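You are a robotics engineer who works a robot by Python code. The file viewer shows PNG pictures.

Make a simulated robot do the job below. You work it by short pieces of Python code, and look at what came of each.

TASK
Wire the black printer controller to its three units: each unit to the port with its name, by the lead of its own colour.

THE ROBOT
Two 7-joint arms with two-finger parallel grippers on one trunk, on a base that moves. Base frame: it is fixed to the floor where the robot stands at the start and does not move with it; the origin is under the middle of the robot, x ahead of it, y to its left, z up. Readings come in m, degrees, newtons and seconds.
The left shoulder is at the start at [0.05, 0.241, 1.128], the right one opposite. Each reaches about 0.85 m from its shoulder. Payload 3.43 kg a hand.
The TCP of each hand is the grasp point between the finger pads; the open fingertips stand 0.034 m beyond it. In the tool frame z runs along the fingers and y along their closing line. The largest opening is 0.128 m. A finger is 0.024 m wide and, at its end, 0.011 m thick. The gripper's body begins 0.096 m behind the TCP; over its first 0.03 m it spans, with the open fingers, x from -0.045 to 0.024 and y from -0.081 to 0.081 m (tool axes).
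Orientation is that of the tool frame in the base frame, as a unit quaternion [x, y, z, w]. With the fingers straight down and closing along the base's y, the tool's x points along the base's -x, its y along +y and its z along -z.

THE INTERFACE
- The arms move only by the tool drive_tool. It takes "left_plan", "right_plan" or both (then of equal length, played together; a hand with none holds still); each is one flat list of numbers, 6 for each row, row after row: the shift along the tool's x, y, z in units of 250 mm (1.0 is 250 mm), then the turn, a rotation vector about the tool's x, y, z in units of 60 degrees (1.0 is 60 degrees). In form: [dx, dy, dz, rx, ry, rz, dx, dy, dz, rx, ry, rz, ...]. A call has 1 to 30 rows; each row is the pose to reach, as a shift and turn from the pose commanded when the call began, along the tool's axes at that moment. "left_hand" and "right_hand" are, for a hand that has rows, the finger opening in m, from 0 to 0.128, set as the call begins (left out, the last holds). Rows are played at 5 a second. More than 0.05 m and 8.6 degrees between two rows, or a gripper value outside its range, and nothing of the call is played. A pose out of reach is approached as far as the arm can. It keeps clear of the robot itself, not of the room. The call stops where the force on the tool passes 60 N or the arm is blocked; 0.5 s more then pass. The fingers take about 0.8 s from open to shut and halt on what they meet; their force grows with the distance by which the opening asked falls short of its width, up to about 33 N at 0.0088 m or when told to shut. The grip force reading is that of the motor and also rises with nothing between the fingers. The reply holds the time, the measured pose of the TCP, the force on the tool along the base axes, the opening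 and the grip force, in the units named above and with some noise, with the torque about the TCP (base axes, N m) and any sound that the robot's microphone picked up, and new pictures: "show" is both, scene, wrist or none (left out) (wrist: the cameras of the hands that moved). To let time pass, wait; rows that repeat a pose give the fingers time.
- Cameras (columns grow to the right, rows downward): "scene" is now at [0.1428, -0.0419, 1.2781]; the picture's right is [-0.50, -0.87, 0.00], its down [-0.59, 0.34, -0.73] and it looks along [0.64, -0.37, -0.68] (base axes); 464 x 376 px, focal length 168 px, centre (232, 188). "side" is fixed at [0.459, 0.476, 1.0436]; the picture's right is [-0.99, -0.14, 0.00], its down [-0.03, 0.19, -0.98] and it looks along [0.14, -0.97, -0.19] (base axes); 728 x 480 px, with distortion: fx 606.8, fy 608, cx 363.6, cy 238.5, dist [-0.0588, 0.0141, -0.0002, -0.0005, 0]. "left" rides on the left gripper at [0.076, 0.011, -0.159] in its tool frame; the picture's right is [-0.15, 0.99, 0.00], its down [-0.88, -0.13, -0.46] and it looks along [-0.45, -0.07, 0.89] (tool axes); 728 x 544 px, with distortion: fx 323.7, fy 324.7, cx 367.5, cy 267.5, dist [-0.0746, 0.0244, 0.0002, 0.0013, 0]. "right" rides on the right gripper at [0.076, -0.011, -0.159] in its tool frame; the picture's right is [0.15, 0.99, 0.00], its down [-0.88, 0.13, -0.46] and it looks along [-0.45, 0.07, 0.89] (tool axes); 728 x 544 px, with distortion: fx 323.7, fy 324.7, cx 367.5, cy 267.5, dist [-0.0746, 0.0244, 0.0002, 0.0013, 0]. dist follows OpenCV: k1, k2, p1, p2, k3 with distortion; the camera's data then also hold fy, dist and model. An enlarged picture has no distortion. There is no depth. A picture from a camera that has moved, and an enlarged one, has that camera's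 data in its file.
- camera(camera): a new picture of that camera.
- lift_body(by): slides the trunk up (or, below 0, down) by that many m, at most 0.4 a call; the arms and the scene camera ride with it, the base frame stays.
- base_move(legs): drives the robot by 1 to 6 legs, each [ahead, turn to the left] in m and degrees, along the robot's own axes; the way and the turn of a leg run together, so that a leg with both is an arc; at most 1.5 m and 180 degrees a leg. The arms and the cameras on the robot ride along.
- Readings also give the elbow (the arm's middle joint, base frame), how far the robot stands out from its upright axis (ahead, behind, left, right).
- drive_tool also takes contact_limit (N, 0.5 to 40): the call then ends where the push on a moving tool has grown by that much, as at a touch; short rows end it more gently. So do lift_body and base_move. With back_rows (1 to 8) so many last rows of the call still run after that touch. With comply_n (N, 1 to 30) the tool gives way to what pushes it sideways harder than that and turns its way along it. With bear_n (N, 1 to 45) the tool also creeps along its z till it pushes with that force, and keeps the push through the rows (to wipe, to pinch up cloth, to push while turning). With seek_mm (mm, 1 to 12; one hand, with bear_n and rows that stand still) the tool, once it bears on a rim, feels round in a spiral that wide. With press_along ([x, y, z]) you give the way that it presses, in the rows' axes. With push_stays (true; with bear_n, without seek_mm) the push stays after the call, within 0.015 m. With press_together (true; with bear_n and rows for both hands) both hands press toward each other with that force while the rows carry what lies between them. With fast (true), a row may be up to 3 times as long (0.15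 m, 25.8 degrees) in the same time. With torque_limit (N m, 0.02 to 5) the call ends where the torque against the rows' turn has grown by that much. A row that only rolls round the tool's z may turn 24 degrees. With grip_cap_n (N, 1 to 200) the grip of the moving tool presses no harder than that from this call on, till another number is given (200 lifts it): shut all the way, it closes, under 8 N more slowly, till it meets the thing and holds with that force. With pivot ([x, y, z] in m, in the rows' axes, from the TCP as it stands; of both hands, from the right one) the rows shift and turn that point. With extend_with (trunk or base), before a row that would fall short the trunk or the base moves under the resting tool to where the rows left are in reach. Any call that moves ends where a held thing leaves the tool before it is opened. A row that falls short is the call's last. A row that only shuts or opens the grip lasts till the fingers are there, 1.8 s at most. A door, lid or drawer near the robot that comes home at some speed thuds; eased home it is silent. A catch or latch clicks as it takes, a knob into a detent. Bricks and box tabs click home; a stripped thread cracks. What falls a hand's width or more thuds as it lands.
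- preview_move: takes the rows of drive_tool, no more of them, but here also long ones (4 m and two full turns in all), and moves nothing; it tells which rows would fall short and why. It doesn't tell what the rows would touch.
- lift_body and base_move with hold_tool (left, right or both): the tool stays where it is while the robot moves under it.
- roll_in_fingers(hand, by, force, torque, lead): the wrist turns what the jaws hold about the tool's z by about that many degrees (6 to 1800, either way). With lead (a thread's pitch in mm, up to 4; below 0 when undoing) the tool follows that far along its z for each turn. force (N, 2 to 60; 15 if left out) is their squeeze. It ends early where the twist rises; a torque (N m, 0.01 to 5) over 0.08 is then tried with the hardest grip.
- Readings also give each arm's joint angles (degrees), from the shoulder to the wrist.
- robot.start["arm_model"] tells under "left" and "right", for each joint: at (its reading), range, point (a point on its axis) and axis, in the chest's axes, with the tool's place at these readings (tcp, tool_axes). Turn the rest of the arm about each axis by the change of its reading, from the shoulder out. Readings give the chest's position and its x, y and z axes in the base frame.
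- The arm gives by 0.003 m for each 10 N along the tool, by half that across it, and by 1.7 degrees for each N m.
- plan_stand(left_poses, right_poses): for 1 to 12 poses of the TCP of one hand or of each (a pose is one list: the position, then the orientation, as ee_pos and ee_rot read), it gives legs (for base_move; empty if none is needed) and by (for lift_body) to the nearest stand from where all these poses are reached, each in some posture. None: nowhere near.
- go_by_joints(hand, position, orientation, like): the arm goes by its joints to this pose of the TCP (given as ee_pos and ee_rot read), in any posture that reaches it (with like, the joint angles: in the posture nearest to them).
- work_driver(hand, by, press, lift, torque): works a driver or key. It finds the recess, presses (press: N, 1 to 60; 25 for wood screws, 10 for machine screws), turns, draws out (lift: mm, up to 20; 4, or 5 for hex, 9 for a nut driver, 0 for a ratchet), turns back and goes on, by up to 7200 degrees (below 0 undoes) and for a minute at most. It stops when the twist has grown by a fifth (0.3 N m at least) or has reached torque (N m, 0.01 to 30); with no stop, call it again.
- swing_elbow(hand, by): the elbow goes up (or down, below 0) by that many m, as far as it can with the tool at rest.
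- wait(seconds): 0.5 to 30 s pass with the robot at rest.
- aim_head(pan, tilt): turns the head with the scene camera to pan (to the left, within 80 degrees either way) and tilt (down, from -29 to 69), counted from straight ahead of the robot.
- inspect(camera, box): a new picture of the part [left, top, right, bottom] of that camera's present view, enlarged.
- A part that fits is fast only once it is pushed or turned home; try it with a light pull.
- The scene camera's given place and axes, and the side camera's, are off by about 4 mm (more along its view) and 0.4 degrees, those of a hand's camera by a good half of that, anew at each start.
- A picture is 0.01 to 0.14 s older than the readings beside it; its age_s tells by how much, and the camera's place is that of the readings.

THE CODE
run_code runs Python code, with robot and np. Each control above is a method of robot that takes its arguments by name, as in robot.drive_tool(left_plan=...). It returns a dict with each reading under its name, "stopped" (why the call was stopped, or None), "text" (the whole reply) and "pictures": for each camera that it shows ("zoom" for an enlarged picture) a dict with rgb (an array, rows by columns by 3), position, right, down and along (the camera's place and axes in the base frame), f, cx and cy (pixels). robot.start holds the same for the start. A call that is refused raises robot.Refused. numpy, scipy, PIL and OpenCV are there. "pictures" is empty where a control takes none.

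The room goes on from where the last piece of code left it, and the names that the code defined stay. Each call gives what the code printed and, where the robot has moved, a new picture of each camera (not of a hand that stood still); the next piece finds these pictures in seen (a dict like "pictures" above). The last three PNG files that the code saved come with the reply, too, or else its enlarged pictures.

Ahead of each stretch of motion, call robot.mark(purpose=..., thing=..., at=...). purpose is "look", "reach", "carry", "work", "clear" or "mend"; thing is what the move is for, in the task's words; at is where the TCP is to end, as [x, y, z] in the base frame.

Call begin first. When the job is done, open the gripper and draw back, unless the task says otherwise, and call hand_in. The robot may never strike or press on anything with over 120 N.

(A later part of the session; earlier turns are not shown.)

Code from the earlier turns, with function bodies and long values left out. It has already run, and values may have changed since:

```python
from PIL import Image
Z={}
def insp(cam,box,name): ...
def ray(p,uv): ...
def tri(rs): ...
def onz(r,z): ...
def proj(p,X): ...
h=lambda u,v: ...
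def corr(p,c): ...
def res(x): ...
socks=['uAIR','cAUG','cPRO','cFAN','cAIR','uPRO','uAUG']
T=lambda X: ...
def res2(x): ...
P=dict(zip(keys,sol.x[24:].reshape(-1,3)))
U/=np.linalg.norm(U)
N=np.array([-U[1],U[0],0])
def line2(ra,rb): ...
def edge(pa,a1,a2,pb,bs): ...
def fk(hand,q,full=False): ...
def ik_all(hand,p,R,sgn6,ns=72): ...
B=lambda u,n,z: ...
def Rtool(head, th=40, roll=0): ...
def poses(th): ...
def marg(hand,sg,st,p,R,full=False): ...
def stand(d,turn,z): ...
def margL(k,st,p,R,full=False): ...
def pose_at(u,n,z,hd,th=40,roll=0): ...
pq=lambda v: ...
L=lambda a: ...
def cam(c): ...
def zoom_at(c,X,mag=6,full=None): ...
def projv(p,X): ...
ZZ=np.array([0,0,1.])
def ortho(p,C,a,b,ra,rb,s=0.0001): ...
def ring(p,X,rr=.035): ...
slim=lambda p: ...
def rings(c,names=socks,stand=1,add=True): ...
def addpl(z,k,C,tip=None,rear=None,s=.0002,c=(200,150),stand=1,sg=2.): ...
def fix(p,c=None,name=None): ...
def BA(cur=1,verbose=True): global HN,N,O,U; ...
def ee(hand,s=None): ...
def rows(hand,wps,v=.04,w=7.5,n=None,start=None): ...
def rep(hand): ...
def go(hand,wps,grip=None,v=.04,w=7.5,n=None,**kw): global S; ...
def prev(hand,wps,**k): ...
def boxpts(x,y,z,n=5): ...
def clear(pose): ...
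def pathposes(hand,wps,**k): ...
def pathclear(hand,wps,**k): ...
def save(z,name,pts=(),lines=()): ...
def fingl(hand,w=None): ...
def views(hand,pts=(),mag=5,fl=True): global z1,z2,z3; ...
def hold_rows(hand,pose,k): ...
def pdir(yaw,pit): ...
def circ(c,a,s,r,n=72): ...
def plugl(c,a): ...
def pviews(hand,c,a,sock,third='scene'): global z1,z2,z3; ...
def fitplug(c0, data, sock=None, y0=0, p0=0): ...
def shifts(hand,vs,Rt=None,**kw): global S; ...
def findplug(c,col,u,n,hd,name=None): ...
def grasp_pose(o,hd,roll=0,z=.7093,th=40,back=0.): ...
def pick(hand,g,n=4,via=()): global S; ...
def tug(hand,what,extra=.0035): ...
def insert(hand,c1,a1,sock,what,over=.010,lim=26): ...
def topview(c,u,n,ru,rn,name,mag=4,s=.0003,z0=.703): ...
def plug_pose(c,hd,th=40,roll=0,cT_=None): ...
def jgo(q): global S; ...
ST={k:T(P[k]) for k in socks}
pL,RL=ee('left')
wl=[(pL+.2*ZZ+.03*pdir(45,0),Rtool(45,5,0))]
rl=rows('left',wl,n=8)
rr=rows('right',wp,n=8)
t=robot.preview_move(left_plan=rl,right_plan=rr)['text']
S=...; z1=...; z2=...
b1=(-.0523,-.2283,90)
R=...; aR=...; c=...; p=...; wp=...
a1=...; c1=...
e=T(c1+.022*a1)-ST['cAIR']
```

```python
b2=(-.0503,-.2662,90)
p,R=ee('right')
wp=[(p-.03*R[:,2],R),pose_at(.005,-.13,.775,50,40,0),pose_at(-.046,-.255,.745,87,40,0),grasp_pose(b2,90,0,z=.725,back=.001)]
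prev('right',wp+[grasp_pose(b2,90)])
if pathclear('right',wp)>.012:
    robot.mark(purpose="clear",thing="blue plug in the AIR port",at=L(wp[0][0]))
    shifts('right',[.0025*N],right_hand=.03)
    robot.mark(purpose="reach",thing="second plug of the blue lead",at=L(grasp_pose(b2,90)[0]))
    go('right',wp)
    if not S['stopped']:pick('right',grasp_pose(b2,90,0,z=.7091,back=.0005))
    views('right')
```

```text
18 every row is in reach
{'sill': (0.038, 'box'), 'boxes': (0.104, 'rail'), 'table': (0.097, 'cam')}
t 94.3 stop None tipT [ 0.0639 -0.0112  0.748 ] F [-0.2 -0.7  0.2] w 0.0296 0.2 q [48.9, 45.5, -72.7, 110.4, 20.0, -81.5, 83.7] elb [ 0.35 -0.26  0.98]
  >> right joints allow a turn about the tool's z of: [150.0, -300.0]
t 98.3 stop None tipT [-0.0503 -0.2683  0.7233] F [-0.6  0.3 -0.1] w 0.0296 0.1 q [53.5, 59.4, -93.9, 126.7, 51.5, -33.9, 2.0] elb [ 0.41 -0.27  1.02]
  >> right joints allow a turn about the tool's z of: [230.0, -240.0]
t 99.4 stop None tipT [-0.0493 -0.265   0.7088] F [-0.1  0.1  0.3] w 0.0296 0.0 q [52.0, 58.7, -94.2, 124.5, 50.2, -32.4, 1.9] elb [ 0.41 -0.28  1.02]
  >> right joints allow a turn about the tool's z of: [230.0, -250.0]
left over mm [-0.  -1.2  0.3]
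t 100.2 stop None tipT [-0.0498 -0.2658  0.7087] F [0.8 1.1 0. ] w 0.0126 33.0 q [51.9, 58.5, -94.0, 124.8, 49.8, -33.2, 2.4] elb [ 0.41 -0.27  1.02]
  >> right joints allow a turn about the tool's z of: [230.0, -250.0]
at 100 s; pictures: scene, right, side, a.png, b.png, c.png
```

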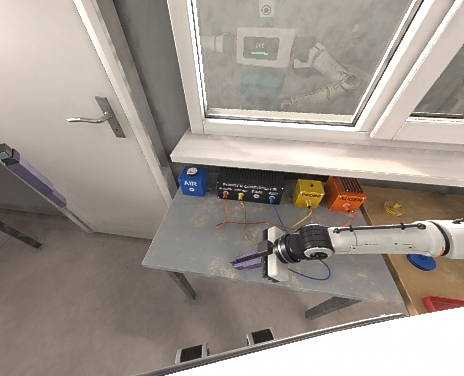

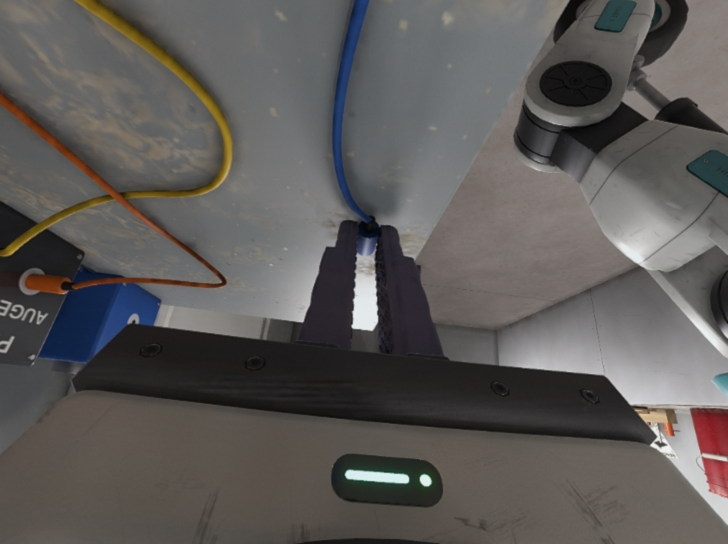

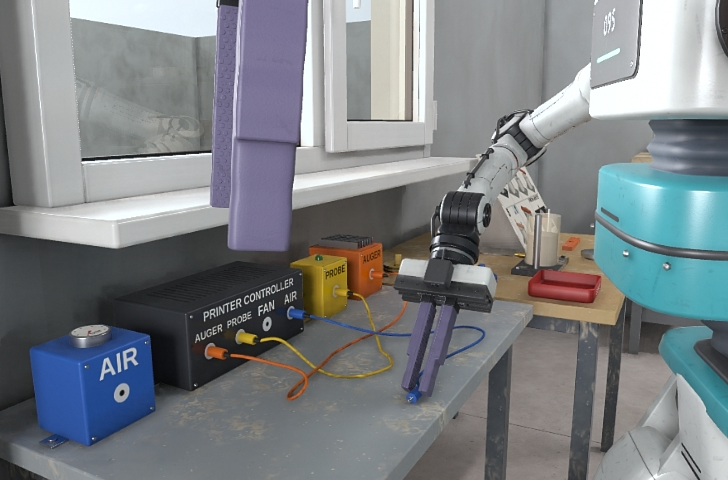

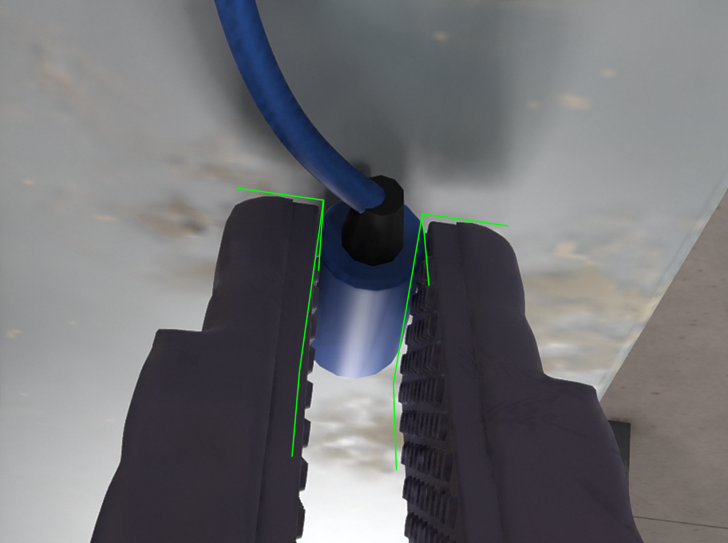

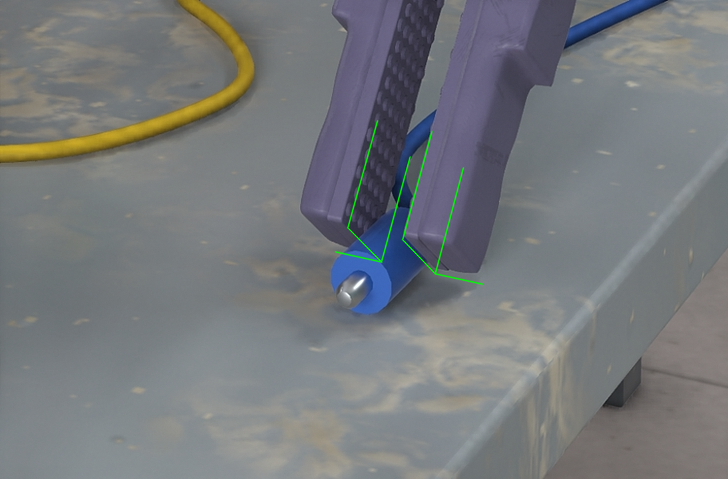

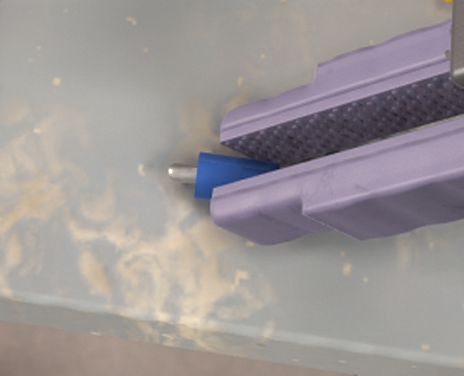

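```python
cR=np.array([.0005,-.0001,.0365]);u,n,z=ST['uAIR']
wp=[pose_at(-.062,-.26,.74,87,40,0),pose_at(-.195,-.165,.78,55,40,9),plug_pose(B(u,n-.033,z),0,40,23,cR)]
prev('right',wp+[plug_pose(B(u,n,z),0,40,23,cR)])
t=robot.preview_move(right_plan=rows('right',wp+[plug_pose(B(u,n,z),0,40,23,cR)]))['text']
if t.startswith('every row') and pathclear('right',wp)>.012:
    robot.mark(purpose="carry",thing="blue plug to the AIR unit",at=L(plug_pose(B(u,n-.013,z),0,40,23,cR)[0]))
    go('right',wp,v=.03)
    p,R=ee('right');c=p+R@cR;a=R@aR
    pviews('right',c,a,'uAIR')
```

```text
18 every row is in reach
{'sill': (0.055, 'box'), 'boxes': (0.096, 'box'), 'table': (0.092, 'rail')}
t 104.3 stop None tipT [-0.2755 -0.0307  0.7485] F [ 0.1 -0.2  0.3] w 0.0126 33.3 q [50.1, -3.6, -68.0, 67.7, 5.6, -68.6, 95.0] elb [ 0.1  -0.27  0.94]
  >> right joints allow a turn about the tool's z of: [100.0, -290.0]
at 104 s; pictures: scene, right, side, a.png, b.png
```

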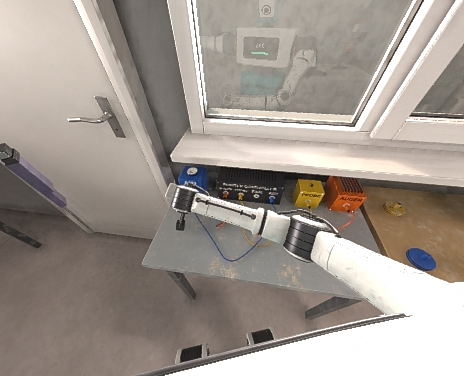

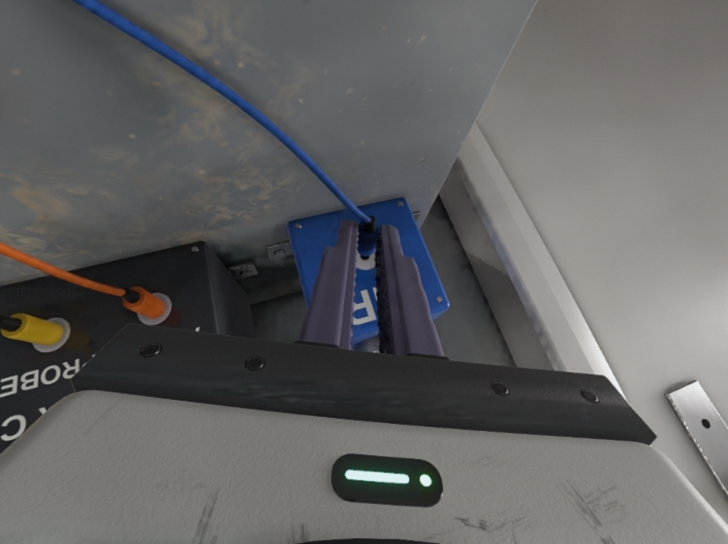

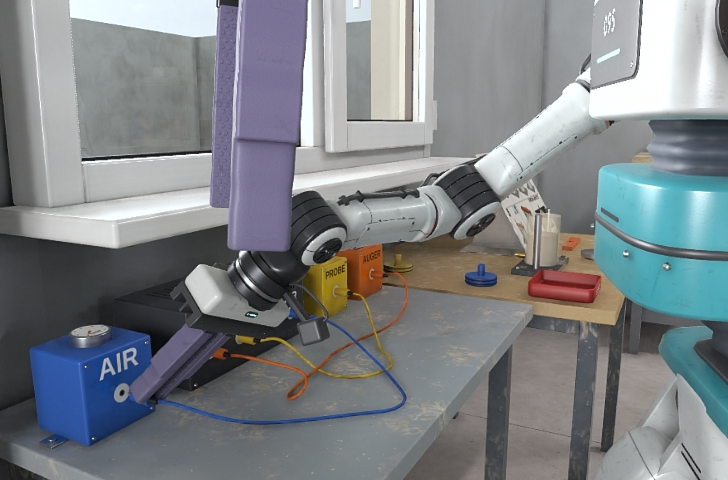

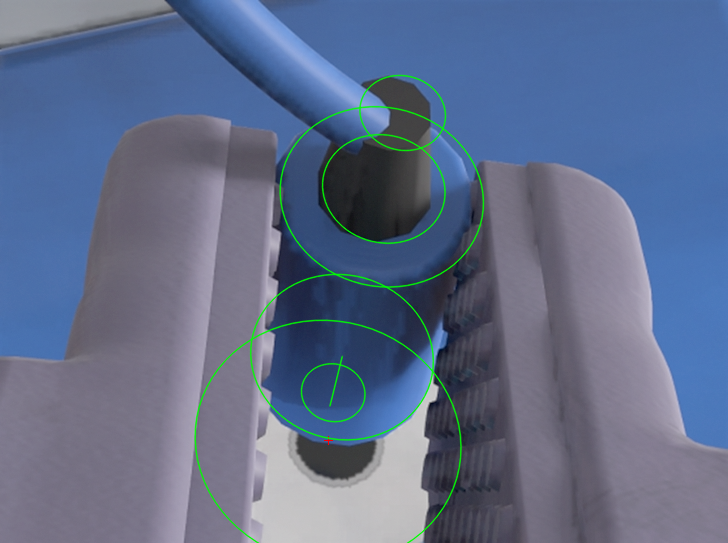

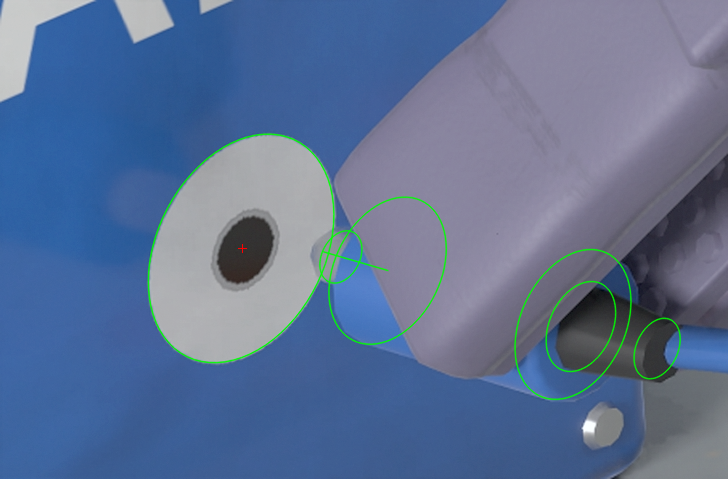

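```python
c1,a1=fitplug(c,[(z1,(336,445),{'front':[(270,415),(295,433),(325,442),(358,445),(388,434),(414,414)],'back':[(290,140),(440,135),(464,162),(476,200)],'base':[(319,180),(322,208),(345,233),(385,241),(415,228),(431,205)]},{-.023:(394,110)}),
 (z2,(245,250),{'front':[(334,305),(345,335)],'back':[(560,401),(600,385),(637,305)]},{.0195:(340,256),-.023:(664,352)})],'uAIR')
print(R.T@(c1-p),R.T@a1)
e=T(c1+.022*a1)-ST['uAIR']
if np.hypot(e[0],e[2])<.004:
    if insert('right',c1,a1,'uAIR',"blue plug into the AIR unit",over=.011):tug('right','blue plug in the AIR unit',.0035)
    views('right',[P['uAIR']],mag=9,fl=False)
```

```text
centre [-0.2756 -0.029   0.7458] yaw,pitch [0.1 1.3] rms 0.89 sd [0.12 0.07 0.07 0.26 0.23]
pin tip - socket (mm) [ 1.82 -9.28  1.06]
[ 0.0003 -0.001   0.0371] [-0.7793  0.0126  0.6265]
t 107.0 stop None tipT [-0.2785 -0.0133  0.7476] F [  6.7 -20.9   1.9] w 0.0126 32.5 q [52.6, -5.1, -65.4, 61.2, 10.6, -65.6, 90.4] elb [ 0.09 -0.27  0.95]
  >> right joints allow a turn about the tool's z of: [100.0, -310.0]
  >> heard: snap
pin tip - socket [-1.3  8.  -1. ]
t 107.9 stop None tipT [-0.2759 -0.0133  0.7481] F [-3.3  4.4 -3.2] w 0.0126 33.2 q [52.4, -4.5, -67.1, 62.7, 8.9, -65.9, 92.9] elb [ 0.09 -0.26  0.95]
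  >> right joints allow a turn about the tool's z of: [100.0, -310.0]
at 108 s; pictures: scene, right, side, a.png, b.png, c.png
```

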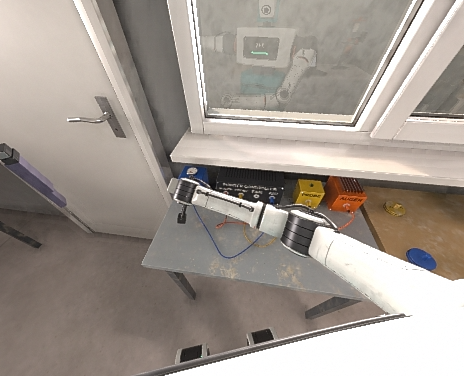

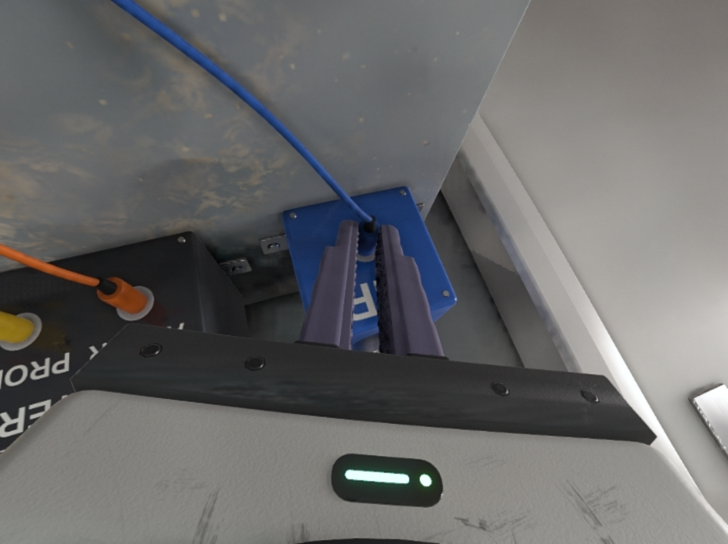

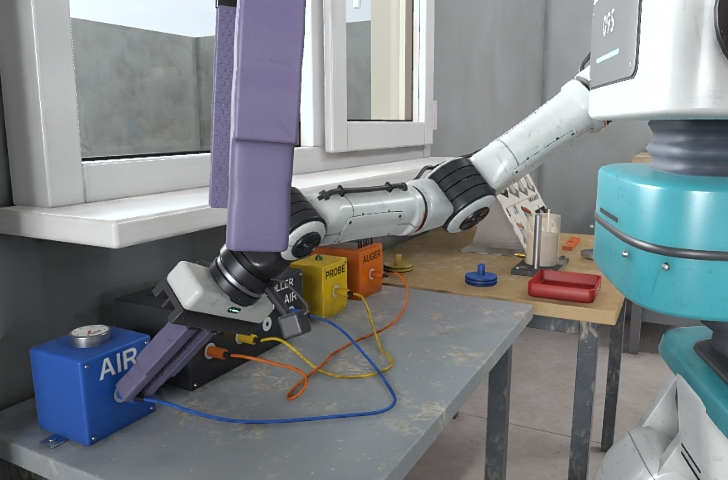

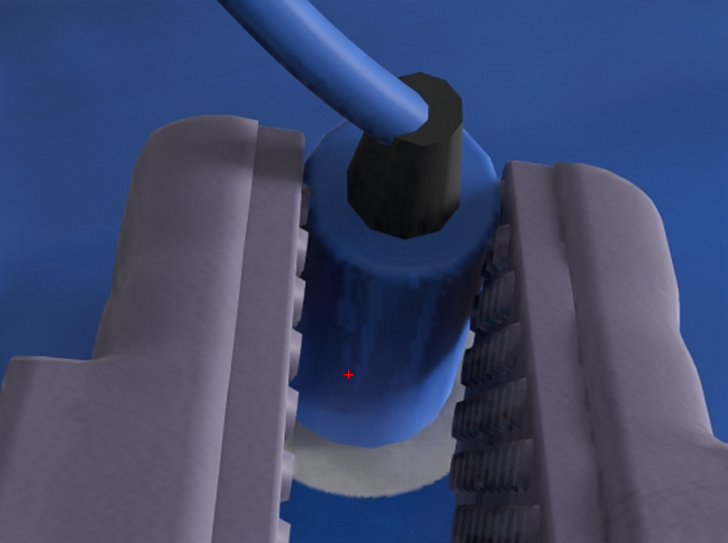

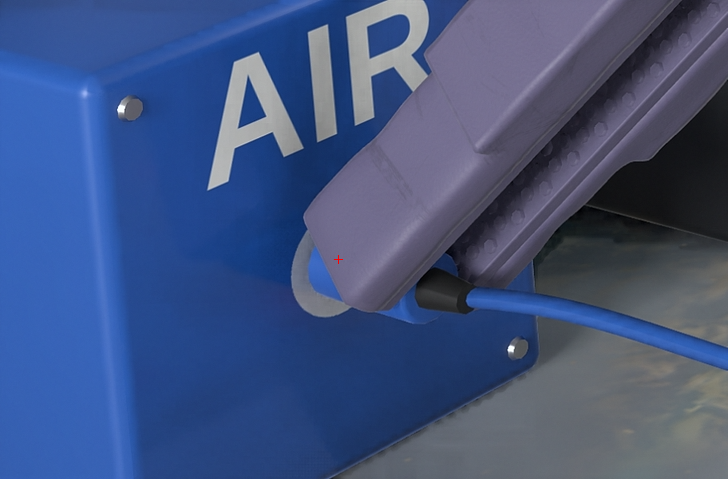

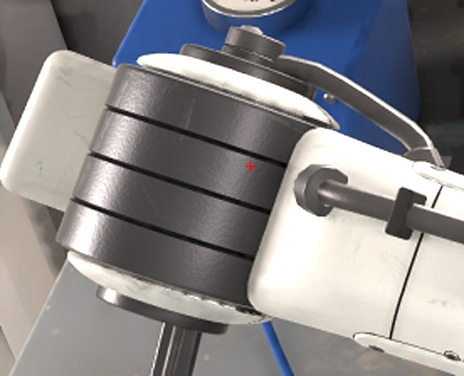

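```python
p,R=ee('right')
wp=[(p-.04*R[:,2],R),pose_at(-.2,-.17,.89,25,22,5)]
prev('right',wp)
if pathclear('right',wp)>.012:
    robot.mark(purpose="clear",thing="blue plug in the AIR unit",at=L(wp[-1][0]))
    shifts('right',[.002*N-.001*U],right_hand=.03)
    go('right',wp,grip=.07)
ims=[]
for k in socks:
    if k=='cFAN':continue
    z=zoom_at('side',P[k]-.012*N,12);save(z,'t',[],[circ(P[k],N,0,.007),circ(P[k],N,-.025,.007)]);ims.append(np.array(Image.open('t.png').resize((485,319))))
import os;os.remove('t.png')
Image.fromarray(np.vstack([np.hstack(ims[i:i+2]) for i in(0,2,4)])).save('a.png')
insp('side',[20,220,440,460],'b');insp('scene',[160,140,380,290],'c');Image.fromarray(Z['c']['rgb']).resize((928,752),Image.LANCZOS).save('c.png')
```

```text
11 every row is in reach
{'sill': (0.038, 'box'), 'boxes': (0.086, 'rail'), 'table': (0.103, 'rail')}
t 108.5 stop None tipT [-0.2793 -0.0134  0.7474] F [ 0.7 -0.9 -0.1] w 0.0296 0.1 q [52.4, -4.7, -67.1, 62.4, 8.8, -65.8, 92.9] elb [ 0.09 -0.27  0.95]
  >> right joints allow a turn about the tool's z of: [100.0, -310.0]
t 111.2 stop None tipT [-0.1989 -0.169   0.8898] F [ 0.6 -0.2  0.3] w 0.0697 0.1 q [64.8, 5.1, -61.6, 101.1, 45.9, -106.8, 69.5] elb [ 0.13 -0.22  1.  ]
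  >> right joints allow a turn about the tool's z of: [110.0, -260.0]
b (479, 728, 3) {'position': array([0.459 , 0.476 , 1.0436]), 'right': array([-0.99  , -0.1409,  0.    ]), 'down': array([-0.0266,  0.187 , -0.982 ]), 'along': array([ 0.1383, -0.9722, -0.1888]), 'f': 1029.3, 'cx': 597.1, 'cy': 63.0, 'age_s': 0.107}
c (376, 464, 3) {'position': array([ 0.3077, -0.1883,  1.2738]), 'right': array([-0.1974, -0.9803, -0.0001]), 'down': array([-0.7042,  0.1419, -0.6957]), 'along': array([ 0.682 , -0.1373, -0.7184]), 'f': 354.9, 'cx': 151.9, 'cy': 131.1, 'age_s': 0.101}
at 111 s; pictures: scene, right, side, a.png, b.png, c.png
```

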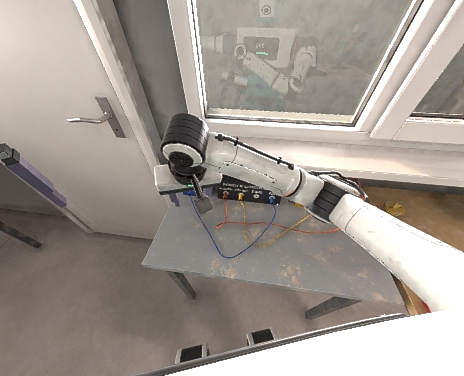

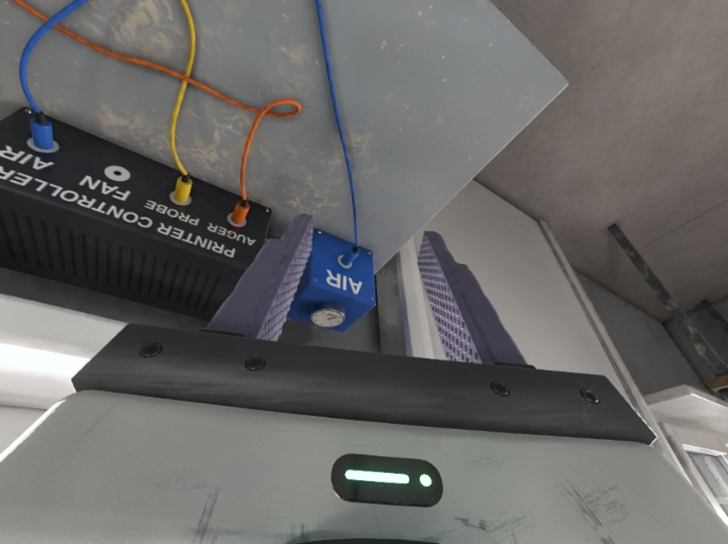

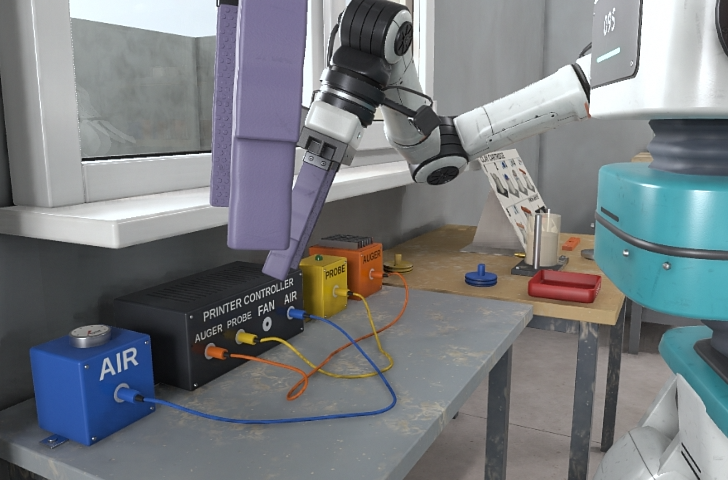

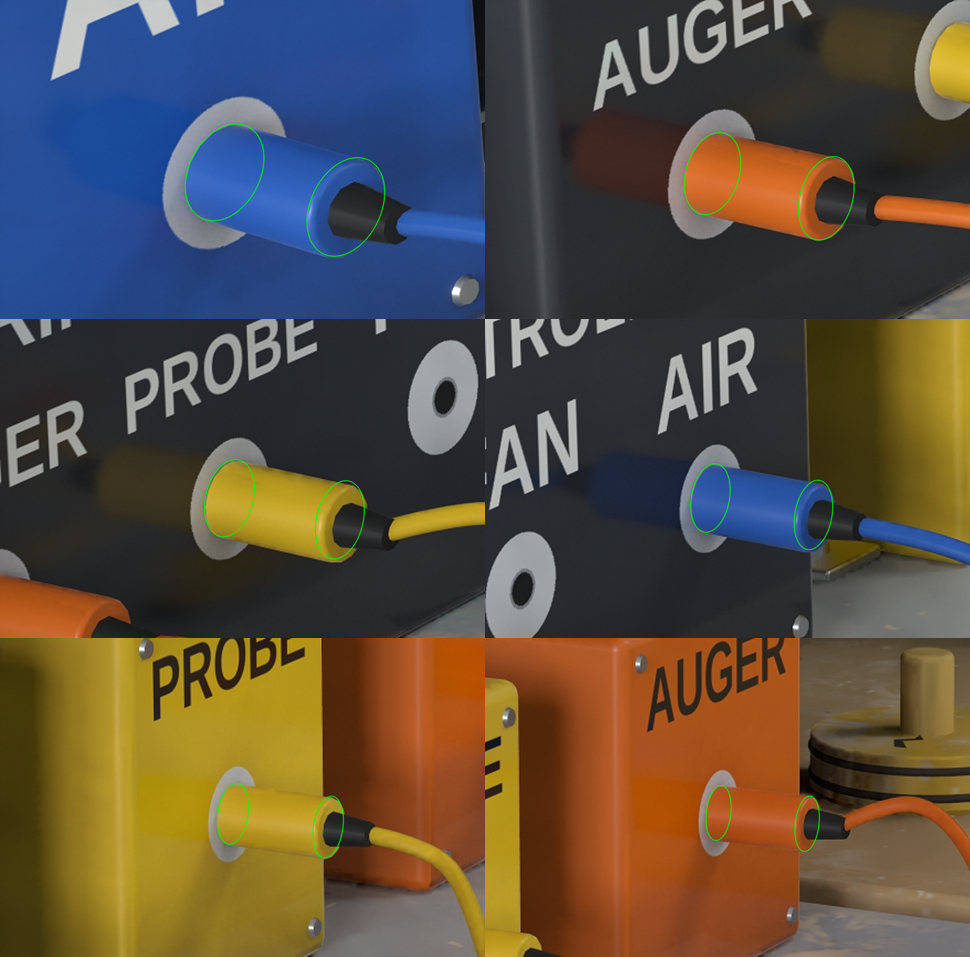

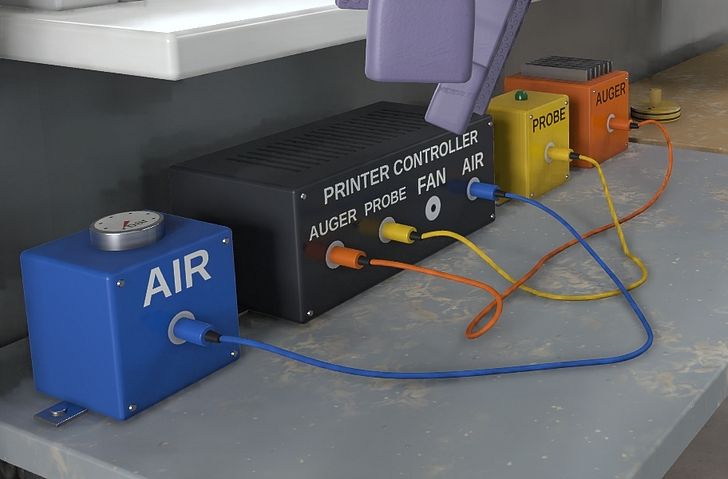

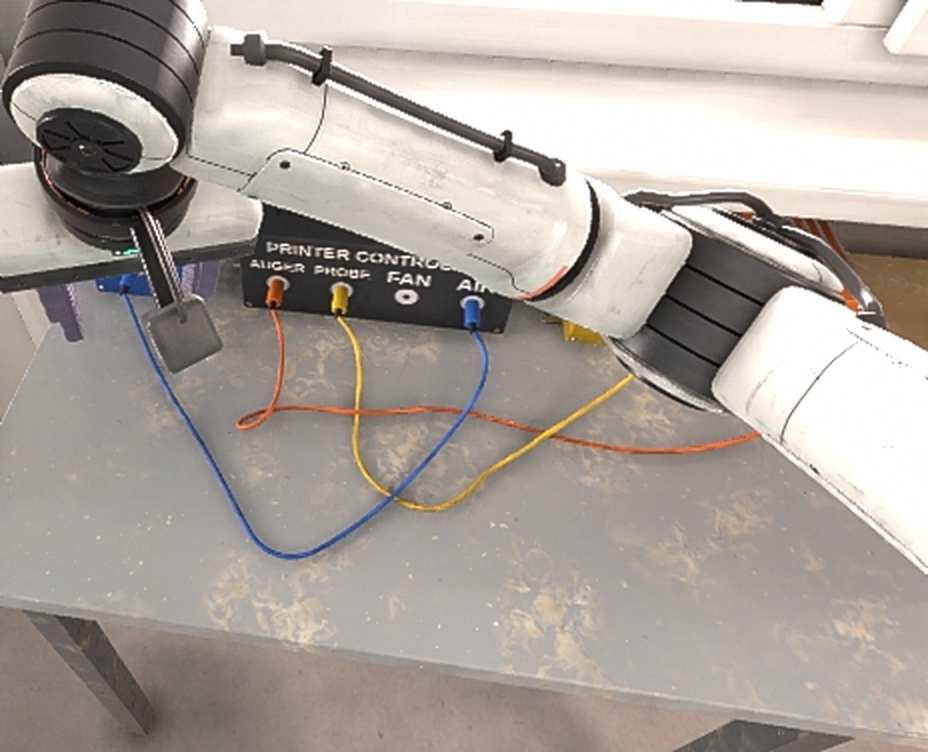

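Request:
hand_in()

```text
Handed in.
```

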